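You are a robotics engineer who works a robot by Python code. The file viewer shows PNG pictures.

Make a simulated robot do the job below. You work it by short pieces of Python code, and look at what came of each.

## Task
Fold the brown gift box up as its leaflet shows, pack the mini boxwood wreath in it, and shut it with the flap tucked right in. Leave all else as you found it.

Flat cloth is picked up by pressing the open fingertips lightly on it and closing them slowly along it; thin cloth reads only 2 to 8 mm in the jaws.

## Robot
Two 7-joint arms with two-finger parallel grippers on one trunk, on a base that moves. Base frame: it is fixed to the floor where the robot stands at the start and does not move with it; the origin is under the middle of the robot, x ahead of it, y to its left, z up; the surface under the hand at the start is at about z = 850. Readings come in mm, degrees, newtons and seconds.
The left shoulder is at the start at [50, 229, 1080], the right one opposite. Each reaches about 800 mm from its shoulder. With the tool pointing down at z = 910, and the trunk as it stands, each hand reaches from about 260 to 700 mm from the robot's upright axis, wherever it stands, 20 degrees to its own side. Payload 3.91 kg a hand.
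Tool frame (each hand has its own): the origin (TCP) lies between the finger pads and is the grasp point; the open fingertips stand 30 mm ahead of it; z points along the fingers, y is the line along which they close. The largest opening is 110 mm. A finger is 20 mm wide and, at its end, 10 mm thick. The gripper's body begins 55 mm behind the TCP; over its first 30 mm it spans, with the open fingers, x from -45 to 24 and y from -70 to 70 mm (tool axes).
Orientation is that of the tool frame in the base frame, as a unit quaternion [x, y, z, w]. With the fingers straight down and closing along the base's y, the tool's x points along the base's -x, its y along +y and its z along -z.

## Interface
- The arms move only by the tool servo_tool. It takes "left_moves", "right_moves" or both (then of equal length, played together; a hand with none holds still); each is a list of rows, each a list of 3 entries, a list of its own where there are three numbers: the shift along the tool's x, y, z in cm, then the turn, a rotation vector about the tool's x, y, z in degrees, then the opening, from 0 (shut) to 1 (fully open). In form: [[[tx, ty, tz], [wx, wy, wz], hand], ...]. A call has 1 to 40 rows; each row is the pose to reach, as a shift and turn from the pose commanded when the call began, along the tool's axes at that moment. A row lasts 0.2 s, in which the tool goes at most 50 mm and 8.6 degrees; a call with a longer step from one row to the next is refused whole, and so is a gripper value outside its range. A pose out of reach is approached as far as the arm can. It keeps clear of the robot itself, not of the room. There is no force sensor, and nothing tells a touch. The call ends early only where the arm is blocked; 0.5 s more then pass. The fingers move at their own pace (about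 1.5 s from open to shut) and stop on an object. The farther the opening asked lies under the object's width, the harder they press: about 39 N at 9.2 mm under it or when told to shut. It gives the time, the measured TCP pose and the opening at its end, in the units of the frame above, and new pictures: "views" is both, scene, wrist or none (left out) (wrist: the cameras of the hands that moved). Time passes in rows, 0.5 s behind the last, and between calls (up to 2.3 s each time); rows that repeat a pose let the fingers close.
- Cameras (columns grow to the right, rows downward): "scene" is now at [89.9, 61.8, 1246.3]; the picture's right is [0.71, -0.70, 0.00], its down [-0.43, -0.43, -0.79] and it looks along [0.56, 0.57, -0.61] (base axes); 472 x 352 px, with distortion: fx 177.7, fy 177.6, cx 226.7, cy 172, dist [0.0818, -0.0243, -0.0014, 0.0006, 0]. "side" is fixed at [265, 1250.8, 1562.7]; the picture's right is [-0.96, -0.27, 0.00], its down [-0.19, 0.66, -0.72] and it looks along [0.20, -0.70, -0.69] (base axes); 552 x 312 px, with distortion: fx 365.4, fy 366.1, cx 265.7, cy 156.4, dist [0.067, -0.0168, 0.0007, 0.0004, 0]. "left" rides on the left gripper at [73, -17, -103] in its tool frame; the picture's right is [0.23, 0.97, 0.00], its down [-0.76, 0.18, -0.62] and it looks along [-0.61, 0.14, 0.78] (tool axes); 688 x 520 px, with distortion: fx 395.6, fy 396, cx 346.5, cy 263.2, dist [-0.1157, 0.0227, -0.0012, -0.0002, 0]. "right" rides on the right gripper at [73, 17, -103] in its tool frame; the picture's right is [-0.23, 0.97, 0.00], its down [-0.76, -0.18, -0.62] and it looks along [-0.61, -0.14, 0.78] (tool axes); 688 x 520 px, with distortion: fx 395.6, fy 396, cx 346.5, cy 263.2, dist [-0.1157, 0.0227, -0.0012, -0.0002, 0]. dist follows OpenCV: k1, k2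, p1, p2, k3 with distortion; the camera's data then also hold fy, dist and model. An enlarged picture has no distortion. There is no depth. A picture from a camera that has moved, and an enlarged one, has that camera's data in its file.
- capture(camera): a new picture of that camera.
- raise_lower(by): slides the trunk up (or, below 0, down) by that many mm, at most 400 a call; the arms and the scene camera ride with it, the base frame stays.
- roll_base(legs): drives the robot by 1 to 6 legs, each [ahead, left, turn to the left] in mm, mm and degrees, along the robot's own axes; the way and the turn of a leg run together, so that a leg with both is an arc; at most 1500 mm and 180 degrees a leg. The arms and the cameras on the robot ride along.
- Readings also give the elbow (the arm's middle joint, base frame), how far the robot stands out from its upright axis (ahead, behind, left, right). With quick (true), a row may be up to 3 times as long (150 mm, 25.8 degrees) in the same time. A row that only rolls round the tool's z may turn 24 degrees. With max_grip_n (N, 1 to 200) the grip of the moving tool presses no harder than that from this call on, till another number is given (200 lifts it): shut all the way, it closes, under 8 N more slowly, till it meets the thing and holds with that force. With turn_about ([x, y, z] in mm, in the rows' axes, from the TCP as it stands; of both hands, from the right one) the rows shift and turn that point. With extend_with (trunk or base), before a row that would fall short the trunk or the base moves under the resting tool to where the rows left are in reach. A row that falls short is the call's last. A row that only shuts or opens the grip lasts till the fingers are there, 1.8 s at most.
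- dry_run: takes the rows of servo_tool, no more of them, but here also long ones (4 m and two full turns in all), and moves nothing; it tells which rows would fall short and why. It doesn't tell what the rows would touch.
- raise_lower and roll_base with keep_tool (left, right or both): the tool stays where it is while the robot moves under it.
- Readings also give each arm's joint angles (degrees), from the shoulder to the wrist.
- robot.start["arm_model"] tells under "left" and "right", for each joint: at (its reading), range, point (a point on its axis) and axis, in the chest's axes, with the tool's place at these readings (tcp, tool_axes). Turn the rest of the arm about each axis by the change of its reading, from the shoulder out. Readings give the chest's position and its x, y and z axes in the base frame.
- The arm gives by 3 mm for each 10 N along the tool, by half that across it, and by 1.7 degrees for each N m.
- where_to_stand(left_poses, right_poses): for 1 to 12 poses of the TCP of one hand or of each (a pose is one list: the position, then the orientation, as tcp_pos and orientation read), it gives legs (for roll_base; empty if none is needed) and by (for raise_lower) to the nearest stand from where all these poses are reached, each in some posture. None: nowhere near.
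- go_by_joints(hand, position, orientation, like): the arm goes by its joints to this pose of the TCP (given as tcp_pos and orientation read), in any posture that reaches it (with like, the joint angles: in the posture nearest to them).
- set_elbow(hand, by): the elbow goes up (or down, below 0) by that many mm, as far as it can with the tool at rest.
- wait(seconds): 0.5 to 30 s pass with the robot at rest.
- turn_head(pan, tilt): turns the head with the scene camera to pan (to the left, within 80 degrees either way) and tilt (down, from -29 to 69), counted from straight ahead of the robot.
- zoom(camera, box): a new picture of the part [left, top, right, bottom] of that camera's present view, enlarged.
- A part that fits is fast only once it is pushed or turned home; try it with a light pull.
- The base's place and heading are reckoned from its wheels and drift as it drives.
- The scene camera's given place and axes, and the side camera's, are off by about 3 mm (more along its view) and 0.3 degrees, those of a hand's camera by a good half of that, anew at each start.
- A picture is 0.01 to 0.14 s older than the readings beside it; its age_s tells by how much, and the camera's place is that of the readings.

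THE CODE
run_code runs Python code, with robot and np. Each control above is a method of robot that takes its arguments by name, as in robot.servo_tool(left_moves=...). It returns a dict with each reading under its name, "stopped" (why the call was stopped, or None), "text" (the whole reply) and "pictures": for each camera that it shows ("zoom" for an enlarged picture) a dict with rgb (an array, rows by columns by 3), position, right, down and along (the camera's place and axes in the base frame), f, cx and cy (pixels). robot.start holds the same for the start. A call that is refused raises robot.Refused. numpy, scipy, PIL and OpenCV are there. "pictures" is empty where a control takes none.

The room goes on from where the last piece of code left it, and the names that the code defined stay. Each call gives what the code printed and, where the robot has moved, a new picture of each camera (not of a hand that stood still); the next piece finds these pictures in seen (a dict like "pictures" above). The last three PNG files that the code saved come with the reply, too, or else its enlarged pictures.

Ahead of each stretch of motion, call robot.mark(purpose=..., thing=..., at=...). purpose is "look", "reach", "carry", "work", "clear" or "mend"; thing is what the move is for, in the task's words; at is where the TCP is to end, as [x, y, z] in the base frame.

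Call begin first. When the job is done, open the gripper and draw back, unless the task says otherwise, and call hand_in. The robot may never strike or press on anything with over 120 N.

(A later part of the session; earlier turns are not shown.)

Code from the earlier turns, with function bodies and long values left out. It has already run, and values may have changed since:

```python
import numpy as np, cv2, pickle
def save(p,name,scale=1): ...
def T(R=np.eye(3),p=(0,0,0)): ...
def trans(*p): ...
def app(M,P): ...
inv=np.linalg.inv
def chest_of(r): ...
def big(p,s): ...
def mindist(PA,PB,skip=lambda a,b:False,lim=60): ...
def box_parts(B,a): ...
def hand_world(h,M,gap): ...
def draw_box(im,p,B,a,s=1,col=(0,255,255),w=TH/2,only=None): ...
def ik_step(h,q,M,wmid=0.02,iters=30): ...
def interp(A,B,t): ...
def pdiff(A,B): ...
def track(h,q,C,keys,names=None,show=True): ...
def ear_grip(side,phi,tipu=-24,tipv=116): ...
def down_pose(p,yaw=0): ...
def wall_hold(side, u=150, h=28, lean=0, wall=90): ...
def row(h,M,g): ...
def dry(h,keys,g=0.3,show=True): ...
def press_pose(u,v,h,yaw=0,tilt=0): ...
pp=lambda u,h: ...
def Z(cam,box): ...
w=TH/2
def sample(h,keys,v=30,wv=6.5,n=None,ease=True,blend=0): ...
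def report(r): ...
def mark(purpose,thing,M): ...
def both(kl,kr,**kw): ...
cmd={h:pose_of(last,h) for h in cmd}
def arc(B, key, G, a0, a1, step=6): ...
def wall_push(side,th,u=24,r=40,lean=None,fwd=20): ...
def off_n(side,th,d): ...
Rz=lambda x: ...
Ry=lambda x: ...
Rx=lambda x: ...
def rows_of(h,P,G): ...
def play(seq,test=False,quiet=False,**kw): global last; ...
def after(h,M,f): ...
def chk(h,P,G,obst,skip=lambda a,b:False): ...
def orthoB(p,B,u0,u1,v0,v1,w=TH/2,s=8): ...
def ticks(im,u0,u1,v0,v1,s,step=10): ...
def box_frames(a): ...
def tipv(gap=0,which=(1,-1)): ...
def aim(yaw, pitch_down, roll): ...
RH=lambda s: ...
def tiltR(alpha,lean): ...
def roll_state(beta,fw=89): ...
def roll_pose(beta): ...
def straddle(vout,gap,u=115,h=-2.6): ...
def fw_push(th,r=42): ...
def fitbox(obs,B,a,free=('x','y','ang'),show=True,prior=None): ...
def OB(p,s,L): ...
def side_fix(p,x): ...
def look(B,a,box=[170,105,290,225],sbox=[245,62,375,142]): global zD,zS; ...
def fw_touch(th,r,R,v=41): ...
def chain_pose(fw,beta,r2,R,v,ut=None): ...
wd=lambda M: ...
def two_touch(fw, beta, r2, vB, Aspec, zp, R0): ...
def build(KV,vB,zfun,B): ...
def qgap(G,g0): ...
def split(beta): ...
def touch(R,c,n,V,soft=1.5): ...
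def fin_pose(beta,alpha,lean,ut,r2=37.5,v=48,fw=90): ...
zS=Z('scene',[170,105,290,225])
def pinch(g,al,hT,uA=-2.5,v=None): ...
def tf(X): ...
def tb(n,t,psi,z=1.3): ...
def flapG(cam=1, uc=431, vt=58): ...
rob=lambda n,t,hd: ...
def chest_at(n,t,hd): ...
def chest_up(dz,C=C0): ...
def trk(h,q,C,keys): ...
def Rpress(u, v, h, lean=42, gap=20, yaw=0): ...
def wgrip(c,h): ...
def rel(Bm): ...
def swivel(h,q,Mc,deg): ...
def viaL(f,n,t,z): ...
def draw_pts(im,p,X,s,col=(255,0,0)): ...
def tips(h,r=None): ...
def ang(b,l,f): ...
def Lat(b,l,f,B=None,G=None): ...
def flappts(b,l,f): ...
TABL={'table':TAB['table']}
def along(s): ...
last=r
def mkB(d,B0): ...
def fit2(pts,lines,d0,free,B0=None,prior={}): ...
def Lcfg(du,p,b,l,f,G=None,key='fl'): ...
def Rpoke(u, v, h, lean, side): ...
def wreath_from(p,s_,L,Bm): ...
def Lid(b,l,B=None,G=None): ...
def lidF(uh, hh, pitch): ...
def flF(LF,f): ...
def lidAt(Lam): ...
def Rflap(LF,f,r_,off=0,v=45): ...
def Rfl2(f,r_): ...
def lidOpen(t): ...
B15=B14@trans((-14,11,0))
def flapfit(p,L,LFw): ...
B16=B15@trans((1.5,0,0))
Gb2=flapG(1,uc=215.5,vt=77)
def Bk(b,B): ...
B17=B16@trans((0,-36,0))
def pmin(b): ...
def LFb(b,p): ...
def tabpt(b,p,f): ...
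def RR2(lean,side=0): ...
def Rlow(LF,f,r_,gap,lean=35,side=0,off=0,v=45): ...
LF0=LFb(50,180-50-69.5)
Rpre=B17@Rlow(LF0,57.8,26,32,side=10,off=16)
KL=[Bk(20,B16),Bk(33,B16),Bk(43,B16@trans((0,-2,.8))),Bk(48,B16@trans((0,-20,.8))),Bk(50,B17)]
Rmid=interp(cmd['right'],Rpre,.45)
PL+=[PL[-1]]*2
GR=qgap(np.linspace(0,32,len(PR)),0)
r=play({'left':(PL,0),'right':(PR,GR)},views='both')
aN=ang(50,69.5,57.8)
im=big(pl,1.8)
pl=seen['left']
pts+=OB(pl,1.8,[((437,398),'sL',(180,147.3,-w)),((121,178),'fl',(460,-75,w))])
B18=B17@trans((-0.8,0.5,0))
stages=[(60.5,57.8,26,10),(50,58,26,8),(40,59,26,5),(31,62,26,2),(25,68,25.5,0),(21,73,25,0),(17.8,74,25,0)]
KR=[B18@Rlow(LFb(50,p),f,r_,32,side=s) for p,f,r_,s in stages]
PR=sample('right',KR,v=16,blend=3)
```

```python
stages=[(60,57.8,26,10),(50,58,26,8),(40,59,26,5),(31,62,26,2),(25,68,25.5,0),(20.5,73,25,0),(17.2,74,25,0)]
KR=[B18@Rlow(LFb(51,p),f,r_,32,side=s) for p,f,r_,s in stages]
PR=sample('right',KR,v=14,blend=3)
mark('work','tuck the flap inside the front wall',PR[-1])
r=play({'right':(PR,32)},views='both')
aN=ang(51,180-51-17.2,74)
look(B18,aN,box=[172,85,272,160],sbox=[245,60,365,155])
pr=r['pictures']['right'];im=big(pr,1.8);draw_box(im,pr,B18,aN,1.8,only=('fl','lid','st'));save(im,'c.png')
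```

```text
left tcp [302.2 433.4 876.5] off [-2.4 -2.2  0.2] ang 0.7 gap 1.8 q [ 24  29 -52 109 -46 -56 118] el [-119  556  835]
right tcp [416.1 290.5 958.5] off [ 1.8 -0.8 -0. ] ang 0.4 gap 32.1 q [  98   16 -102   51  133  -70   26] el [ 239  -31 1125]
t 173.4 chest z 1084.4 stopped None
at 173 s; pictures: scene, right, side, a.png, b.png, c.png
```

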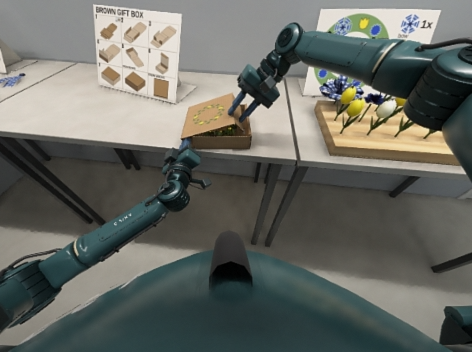

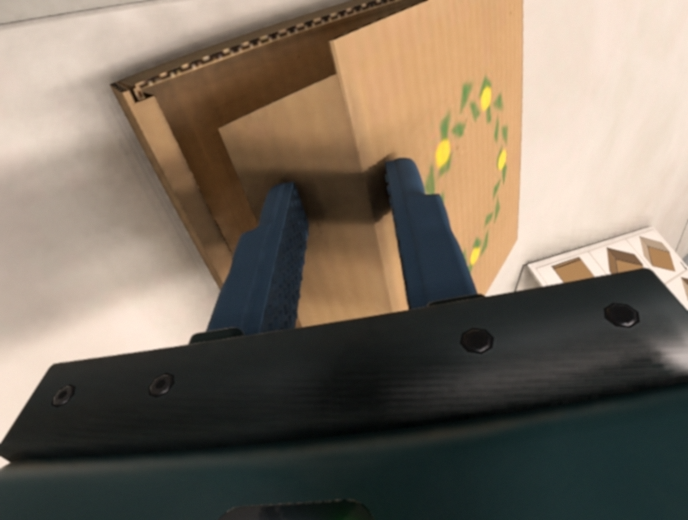

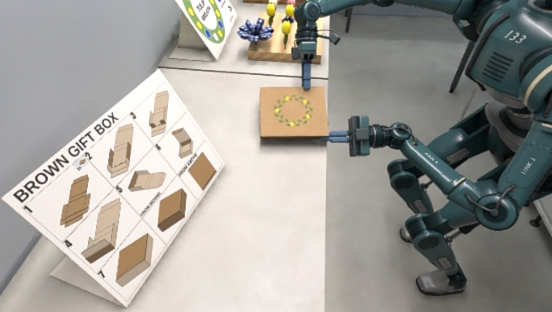

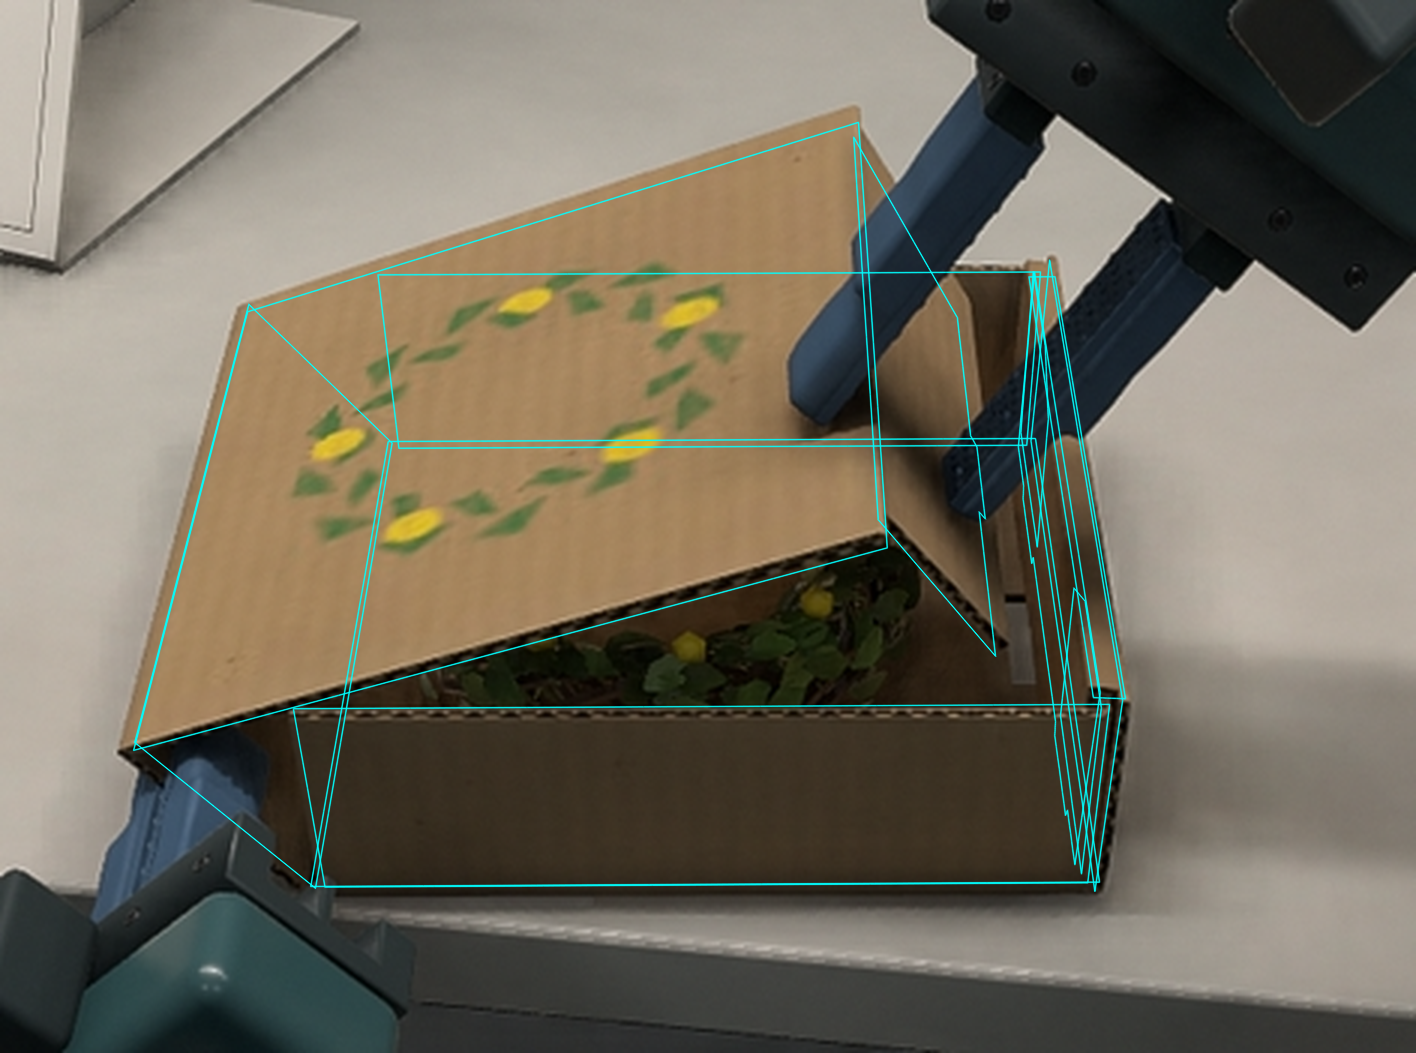

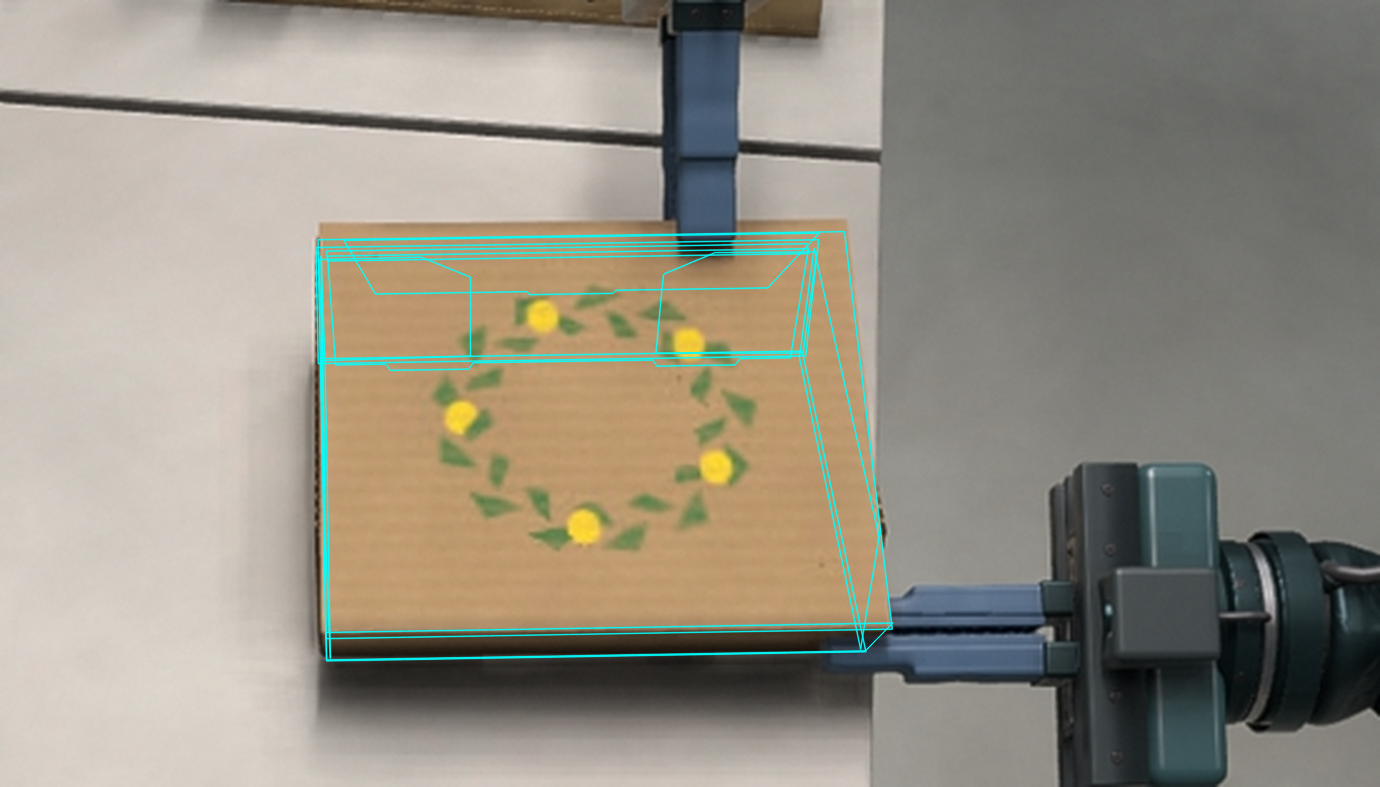

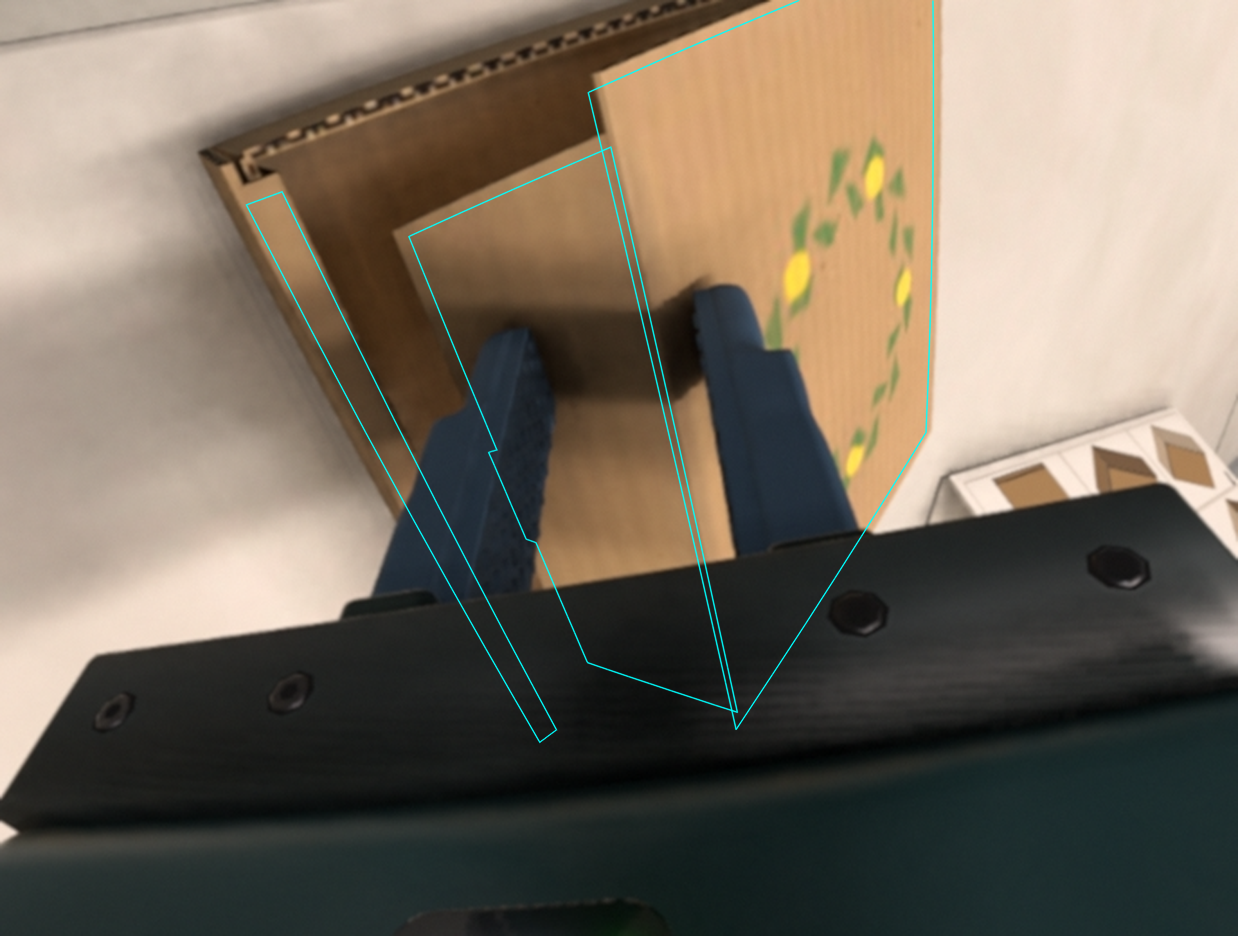

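```python
def Rupper(LF,ul,lean,gap,off=0.,v=45):
    c=app(LF,(ul,v,-w-off))[0];R=RR2(lean);return T(R,c-R[:,1]*gap/2-30*R[:,2])
GV=inv(LFb(51,17.2))@inv(B18)@cmd['right'];print(np.round(app(GV,(0,16,30)),1))
ul=float(app(GV,(0,16,30))[0,0])
bs_=[51.8,53.5,55.5,57.5,59,60,61,62,63.3,65,66.7,68.2,69,69]
ln=[35,35,35,35,31,26,21,17,16,19,23,27,30,30]
gp=[32,32,32,32,37,43,50,56,61,61,61,61,57,57]
off=[1.3,1.0,.6,.2,0,0,0,0,0,0,0,0,0,0]
PL=[Bk(b-1.1,B17) for b in bs_];PR=[]
for b,l_,g,o in zip(bs_,ln,gp,off):
    p=pmin(b)+1.2;PR.append(B18@Rupper(LFb(b,p),ul,l_,g,o))
    bp=box_parts(B18,ang(b,180-b-p,74));hr=hand_world('right',PR[-1],g)
    print(b,round(p,1),tabpt(b,p,58),'up',np.round(app(inv(B18)@PR[-1],(0,g/2,30))[0][[0,2]],1),'low',np.round(app(inv(B18)@PR[-1],(0,-g/2,30))[0][[0,2]],1),mindist(hr,{k:bp[k] for k in('st','fw','iw')}))
GR=[32]+gp[:-1]
print(np.round(pdiff(PR[0],cmd['right']),1))
play({'left':(PL,0),'right':(PR,GR)},test=True)
```

```text
[[397.3  45.   -2.4]]
51.8 17.0 [10.3 58.3] up [63.8 91.8] low [37.6 73.5] (np.float64(26.9), 'f-tip', 'iw')
53.5 16.0 [ 8.8 55.9] up [61.7 90. ] low [35.5 71.6] (np.float64(24.1), 'f-tip', 'iw')
55.5 14.9 [ 7.  52.8] up [59.1 87.6] low [32.9 69.3] (np.float64(20.7), 'f-tip', 'iw')
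57.5 13.8 [ 5.3 49.9] up [56.7 85.3] low [30.5 66.9] (np.float64(17.3), 'f-tip', 'iw')
59 13.0 [ 4.1 47.6] up [54.9 83.5] low [23.1 64.5] (np.float64(10.0), 'f-tip', 'iw')
60 12.4 [ 3.3 45.9] up [53.7 82.4] low [15.  63.5] (np.float64(5.2), 'f-tip', 'st')
61 11.8 [ 2.5 44.4] up [52.5 81.3] low [ 5.8 63.4] (np.float64(6.2), 'f-tip', 'fw')
62 11.2 [ 1.7 42.6] up [51.3 80.1] low [-2.2 63.8] (np.float64(9.6), 'f-tip', 'fw')
63.3 10.4 [ 0.7 40.5] up [49.8 78.7] low [-8.8 61.8] (np.float64(10.3), 'f-tip', 'fw')
65 9.4 [-0.6 37.6] up [47.9 76.6] low [-9.8 56.7] (np.float64(7.8), 'f-tip', 'fw')
66.7 8.4 [-1.8 34.5] up [45.9 74.4] low [-10.2  50.5] (np.float64(7.7), 'f-tip', 'fw')
68.2 7.4 [-2.8 31.6] up [44.2 72.3] low [-10.1  44.6] (np.float64(7.7), 'f-tip', 'fw')
69 7.0 [-3.4 30.1] up [43.4 71.2] low [-6.  42.7] (np.float64(3.6), 'f-tip', 'fw')
69 7.0 [-3.4 30.1] up [43.4 71.2] low [-6.  42.7] (np.float64(3.6), 'f-tip', 'fw')
[0.7 0. ]
dry: 14 rows; every row is in reach
at 173 s; pictures: scene, side
```

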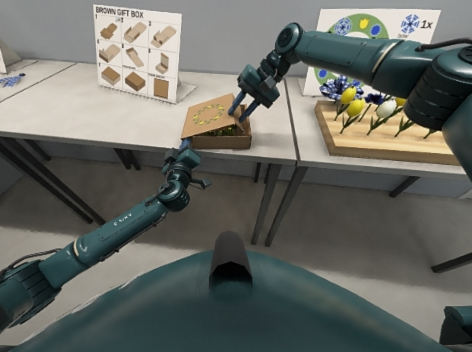

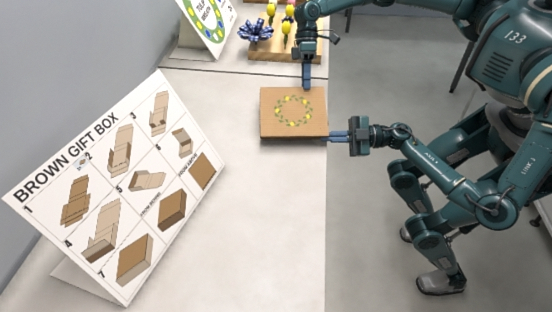

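```python
bs_=[52,54,56.3,58.6,60.5,61.3,62,62.7,63.4,64.3,65.5,67,68.2,69,69]
ln=[35,35,35,35,35,30,24,18.5,15,14,17.5,23,27.5,30,30]
gp=[32,32,32,32,32,37,43,50,56,61,61,61,61,57,57]
off=[1.1,.8,.4,0,-.3]+[-.5]*10
PL=[Bk(b-1.1,B17) for b in bs_];PR=[];cl=[]
for b,l_,g,o in zip(bs_,ln,gp,off):
    p=pmin(b)+1.2;PR.append(B18@Rupper(LFb(b,p),ul,l_,g,o))
    bp=box_parts(B18,ang(b,180-b-p,74));cl.append(float(mindist(hand_world('right',PR[-1],g),{k:bp[k] for k in('st','fw','iw')})[0]))
GR=[32]+gp[:-1];print(cl)
if min(cl)>3 and play({'left':(PL,0),'right':(PR,GR)},test=True):
    mark('work','raise the back wall and let the flap slide down inside the front wall',PR[-1])
    r=play({'left':(PL,0),'right':(PR,GR)},views='both')
    aN=ang(69,180-69-7,73)
    look(B18,aN,box=[172,85,272,160],sbox=[245,60,365,155])
    pl=r['pictures']['left'];im=big(pl,1.8);draw_box(im,pl,B18,aN,1.8);save(im,'c.png')
```

```text
[26.4, 23.1, 19.3, 15.4, 12.2, 6.0, 4.2, 7.1, 10.1, 11.7, 9.1, 8.1, 7.5, 3.7, 3.7]
dry: 15 rows; every row is in reach
left tcp [305.6 428.6 881.3] off [-1.6  1.3 -0.2] ang 1.6 gap 3.8 q [ 28  30 -56 109 -45 -60 103] el [-104  558  846]
right tcp [421.3 264.5 945.6] off [-2.1  2.4 11.8] ang 1.4 gap 60.5 q [  98   18 -104   52  132  -70   25] el [ 240  -42 1126]
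t 177.0 chest z 1086.6 stopped None
at 177 s; pictures: scene, right, left, side, a.png, b.png, c.png
```

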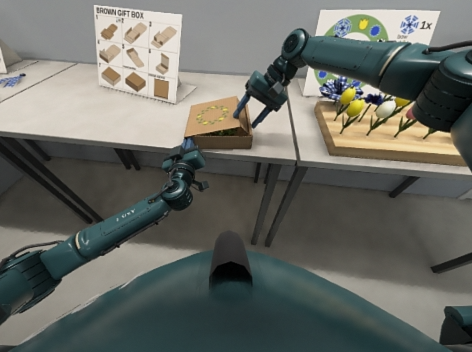

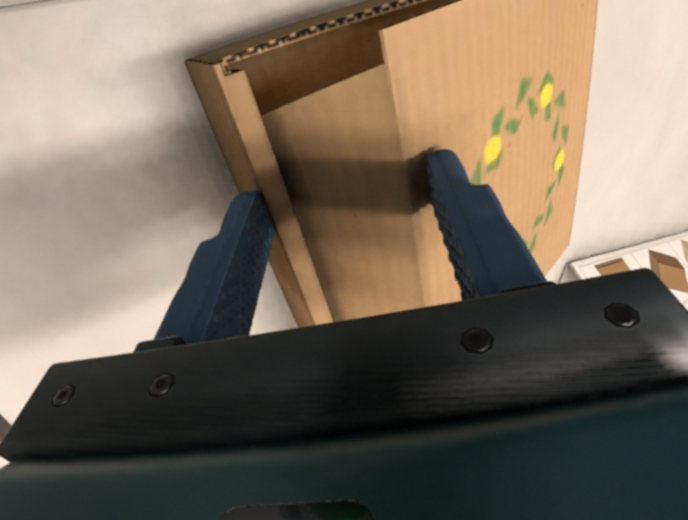

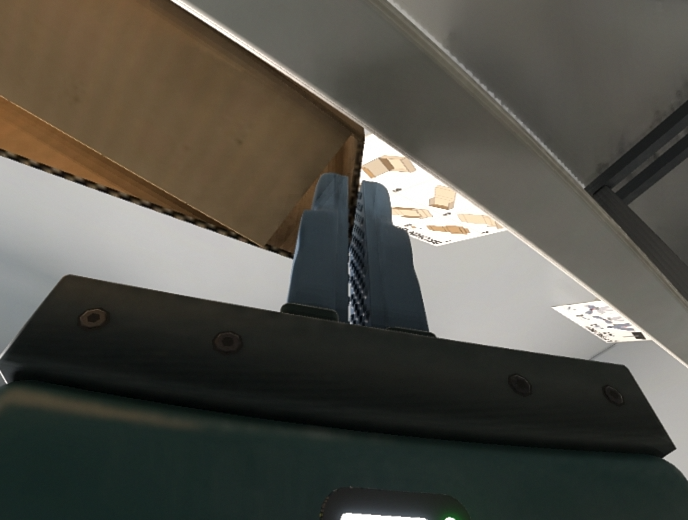

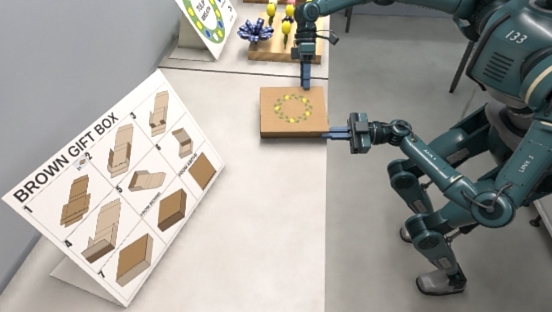

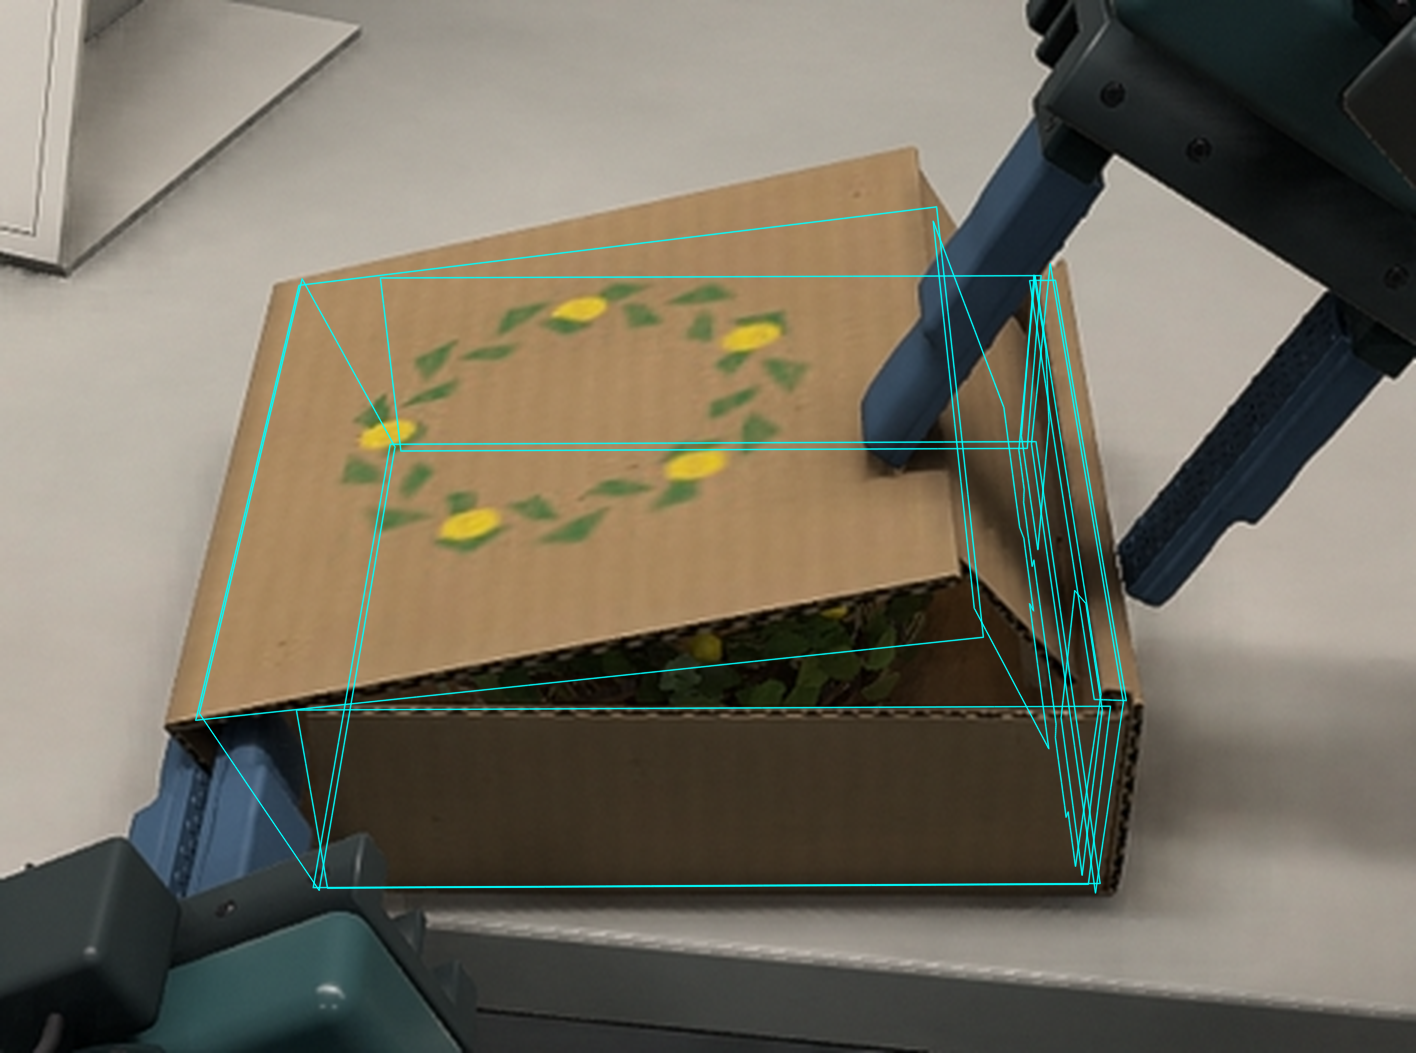

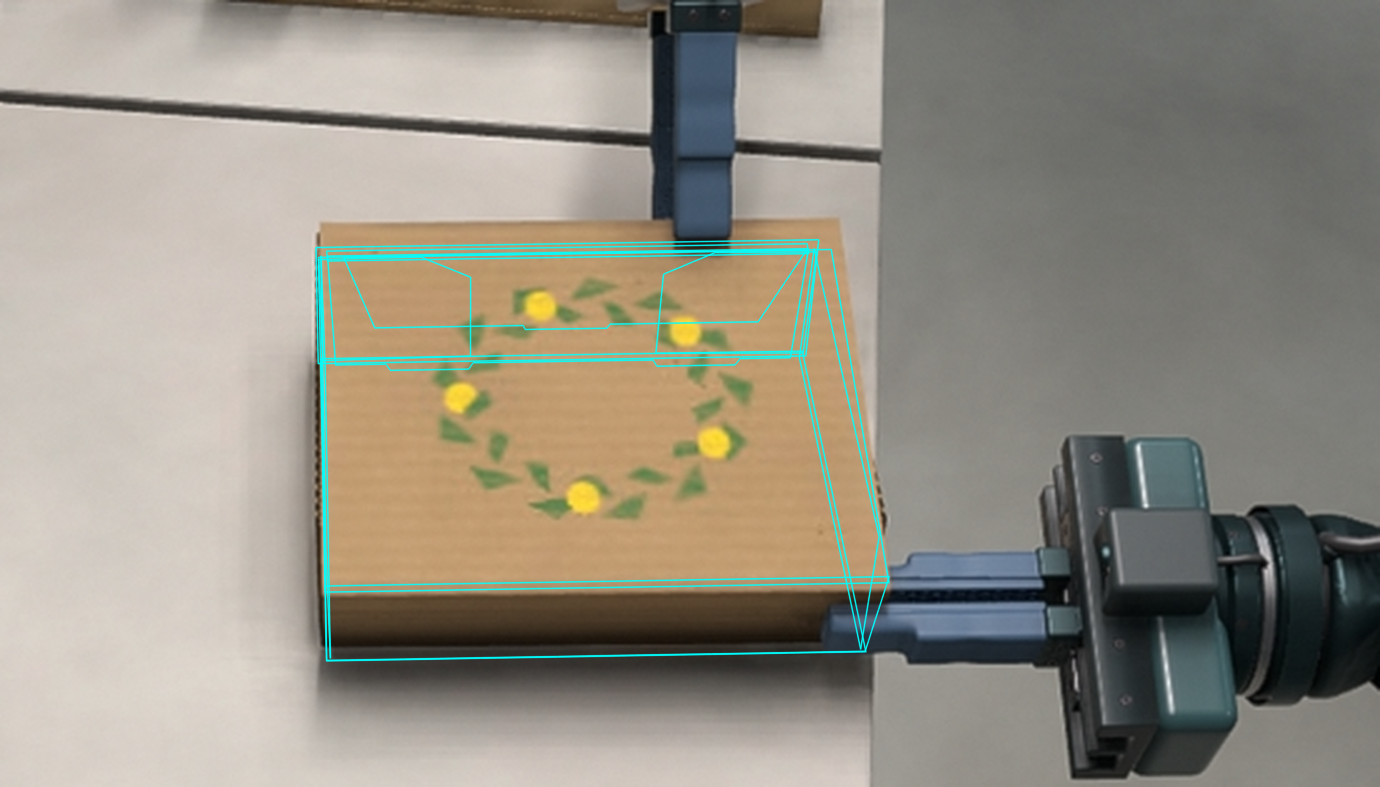

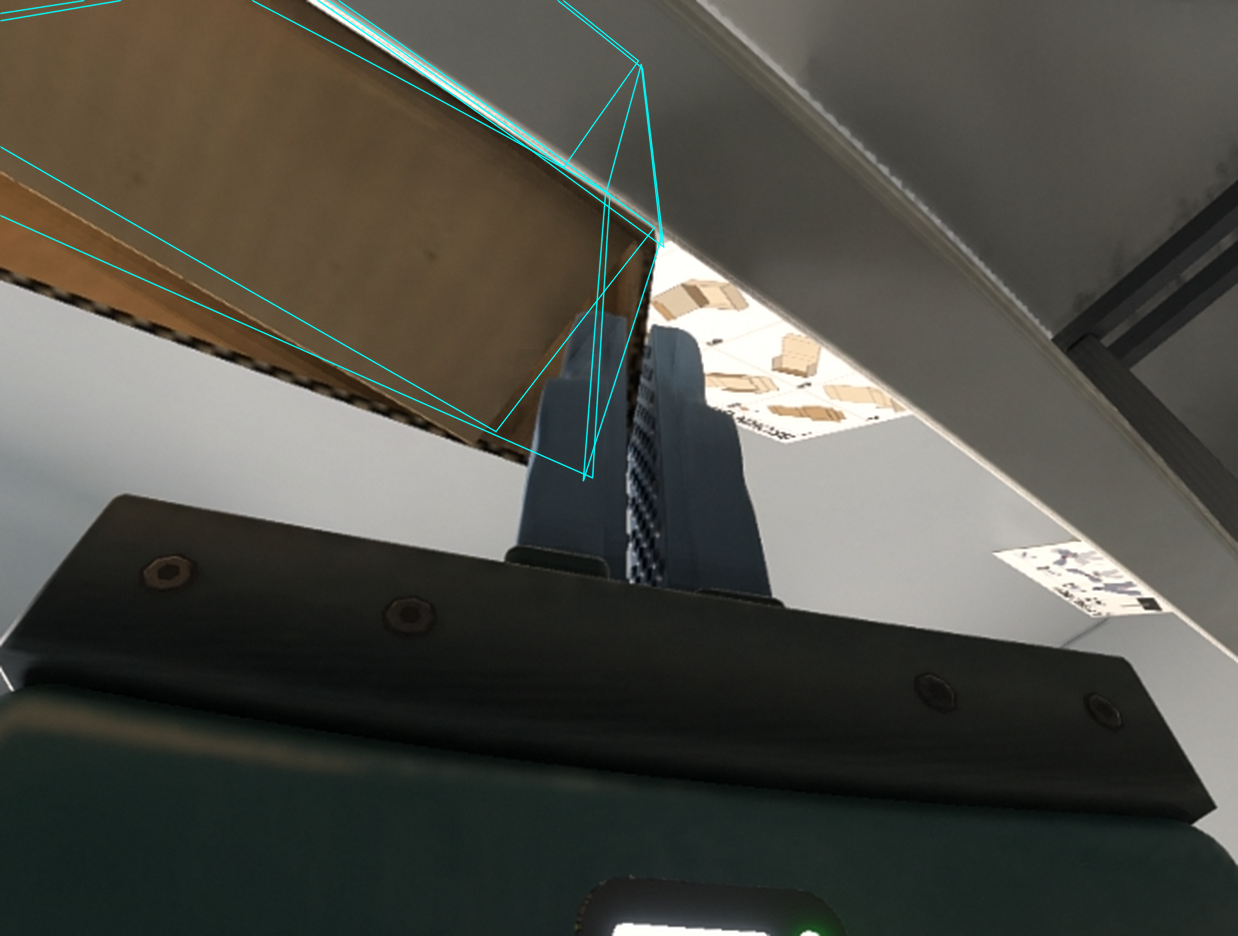

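```python
pl=seen['left'];pr=seen['right']
pts=OB(zS,3,[((274,284),'lid',(237,-96,-w)),((916,148),'lid',(409,-96.5,-w)),((165,727),'lid',(237,96,-w)),((960,574),'lid',(409,96.5,-w)),((1143,706),'fw',(-53.5,97.4,-w)),((1063,261),'fw',(-54,-97.4,-w)),((1114,893),'base',(-1.6,97.4,0)),((296,716),'sL',(180,147.3,-w))])
pts+=OB(pr,1,[((380,30),'lid',(409,96.5,-w)),((186,61),'fw',(-53.5,97.4,-w)),((263,115),'fl',(460,75,-w))])
pts+=OB(pl,1.8,[((474,441),'sL',(180,147.3,-w))])
Bt6,d6=fit2(pts,[],dict(bk=61,lid=107,fl=60),('du','dv','yaw','pitch','bk','lid','fl','fw'),B0=B18)
F=box_frames(d6);print('tab',np.round(app(F['fl'],[(463,0,-w),(460,0,-w)]),1),'crease',np.round(app(F['lid'],(409,0,0)),1),'pitch',180-d6['bk']-d6['lid'],'pmin',pmin(d6['bk']))
print('R tips',np.round(app(inv(Bt6),tips('right')),1))
z1=Z('left',[215,185,335,275]);save(np.clip((z1['rgb']/255.)**0.6*255,0,255).astype(np.uint8),'a.png',1.8)
z2=Z('scene',[228,116,262,148]);save(np.clip((z2['rgb']/255.)**0.7*255,0,255).astype(np.uint8),'b.png',2.6)
z3=Z('right',[170,20,400,200]);save(z3,'c.png',1.8)
```

```text
{'du': -0.9, 'dv': 3.7, 'yaw': 0.5, 'pitch': 0.7, 'bk': 62.8, 'lid': 104.7, 'fl': 67.5, 'fw': 86.7}
 pts [0.5 1.2 1.9 1.  3.6 3.5 2.  1.9 1.3 8.  0.6 2.9] lines []
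tab [[ 7.7  0.  41.8]
 [ 9.4  0.  44.2]] crease [[39.8  0.  85.2]] pitch 12.492281277087386 pmin 9.55
R tips [[-1.8 32.4 52.9]
 [50.3 32.5 83.7]
 [-1.8 52.4 52.8]
 [50.3 52.5 83.6]]
at 177 s; pictures: a.png, b.png, c.png
```

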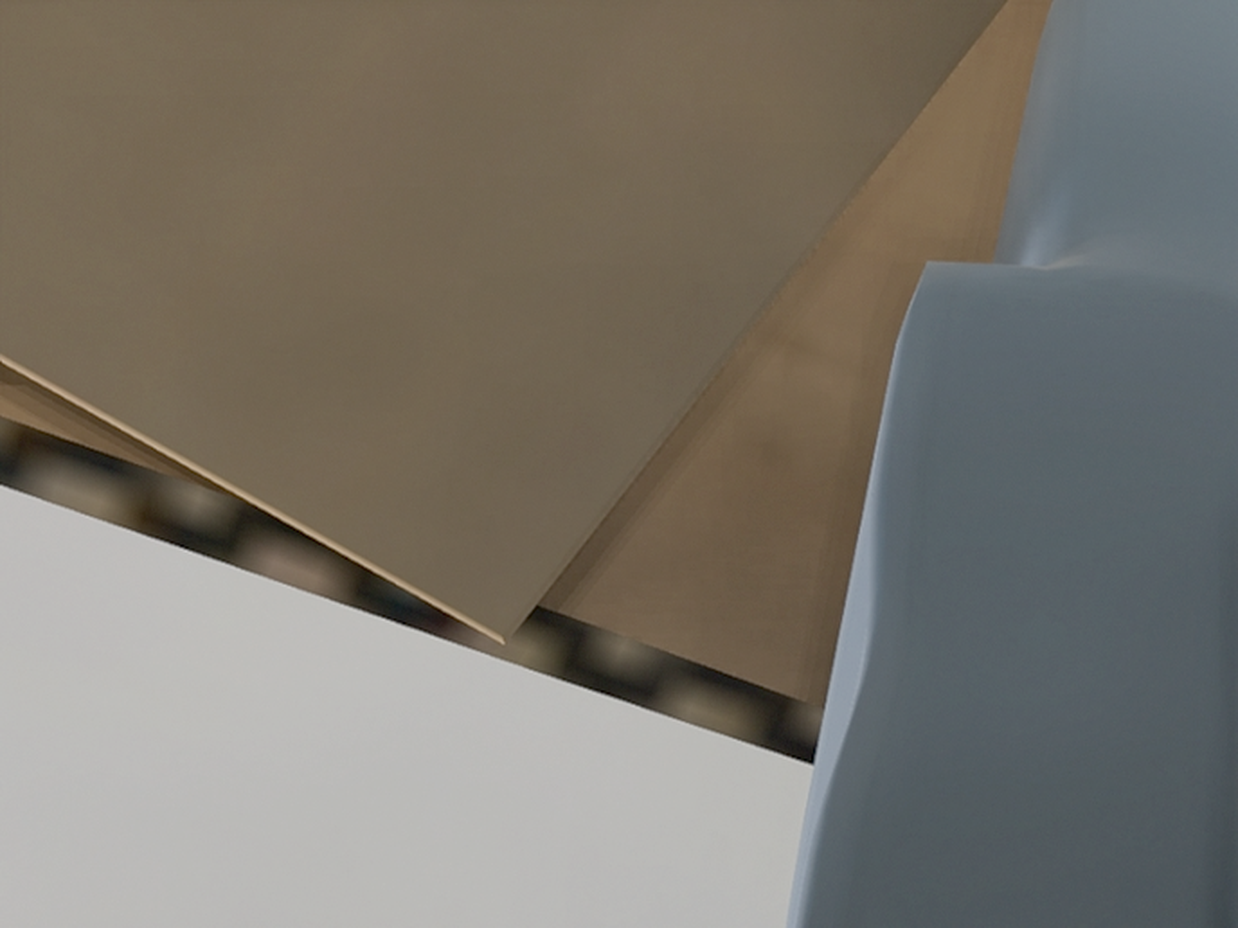

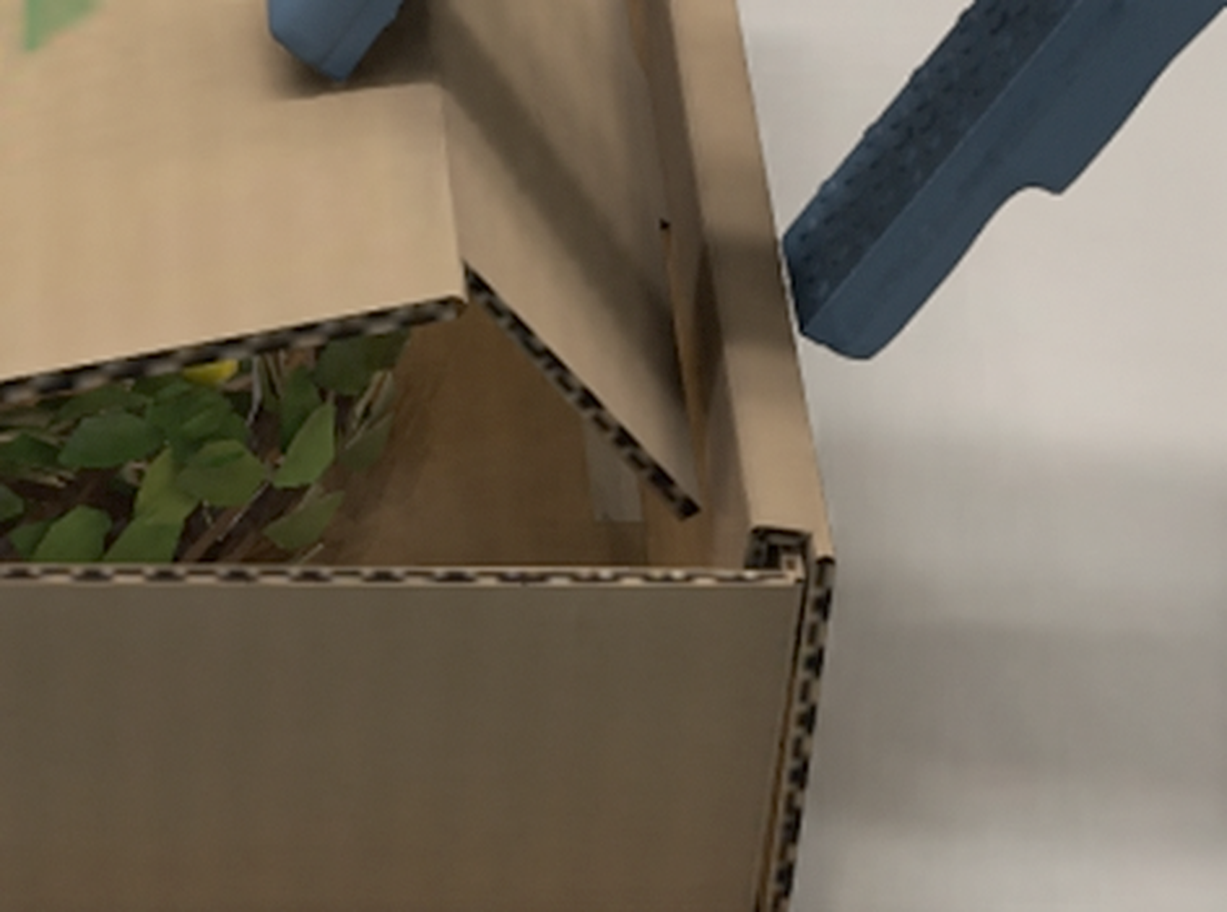

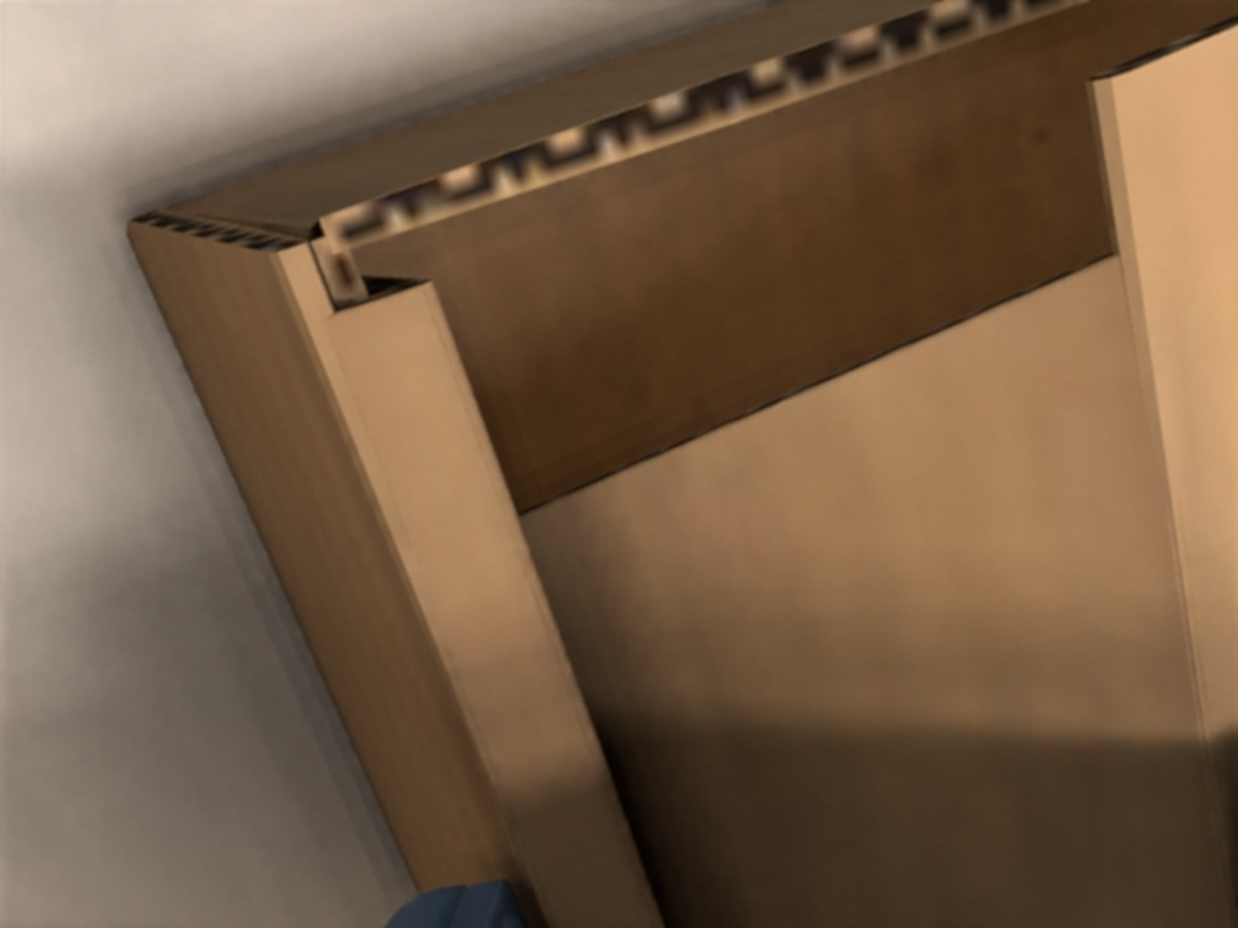

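```python
def Rup2(u,h,lean,gap,v=45,B=None):
    R=RR2(lean);return (B18 if B is None else B)@T(R,np.array([u,v,h])-R[:,1]*gap/2-30*R[:,2])
rows=[(46,77,30,57),(47.5,83,30.5,61),(47.5,86.5,32,61),(47,86.5,34,64.5),(46,85.5,36,64.5),(45,83.5,37.5,64.5),(44.5,82,38,64.5)]
PR=[Rup2(*x) for x in rows];GR=[57,57,61,61,64.5,64.5,64.5]
for M,x in zip(PR,rows): print(np.round(app(inv(B18)@M,(0,-x[3]/2,30))[0][[0,2]],1),end=' ')
mark('mend','lid bound on the side walls: ease it so the back wall can rise',PR[-1])
r=play({'right':(PR,GR)},views='both')
aN=ang(69,180-69-10.8,73)
look(B18,aN,box=[172,85,272,160],sbox=[245,60,365,155])
pl=robot.capture(camera='left')['pictures']['left'];im=big(pl,1.8);draw_box(im,pl,B18,aN,1.8);save(im,'c.png')
```

```text
[-3.4 48.5] [-5.1 52. ] [-4.2 54.2] [-6.5 50.4] [-6.2 47.6] [-6.2 44.2] [-6.3 42.3] left tcp [304.9 425.7 880.4] off [-2.3 -1.6 -1.1] ang 0.7 gap 1.7 q [ 28  30 -56 110 -44 -60 102] el [-103  561  849]
right tcp [422.4 260.7 937.9] off [-1.9  1.5  0.7] ang 0.4 gap 65.1 q [  96   22 -103   54  135  -68   21] el [ 242  -62 1113]
t 179.2 chest z 1086.5 stopped None
at 179 s; pictures: scene, right, side, a.png, b.png, c.png
```

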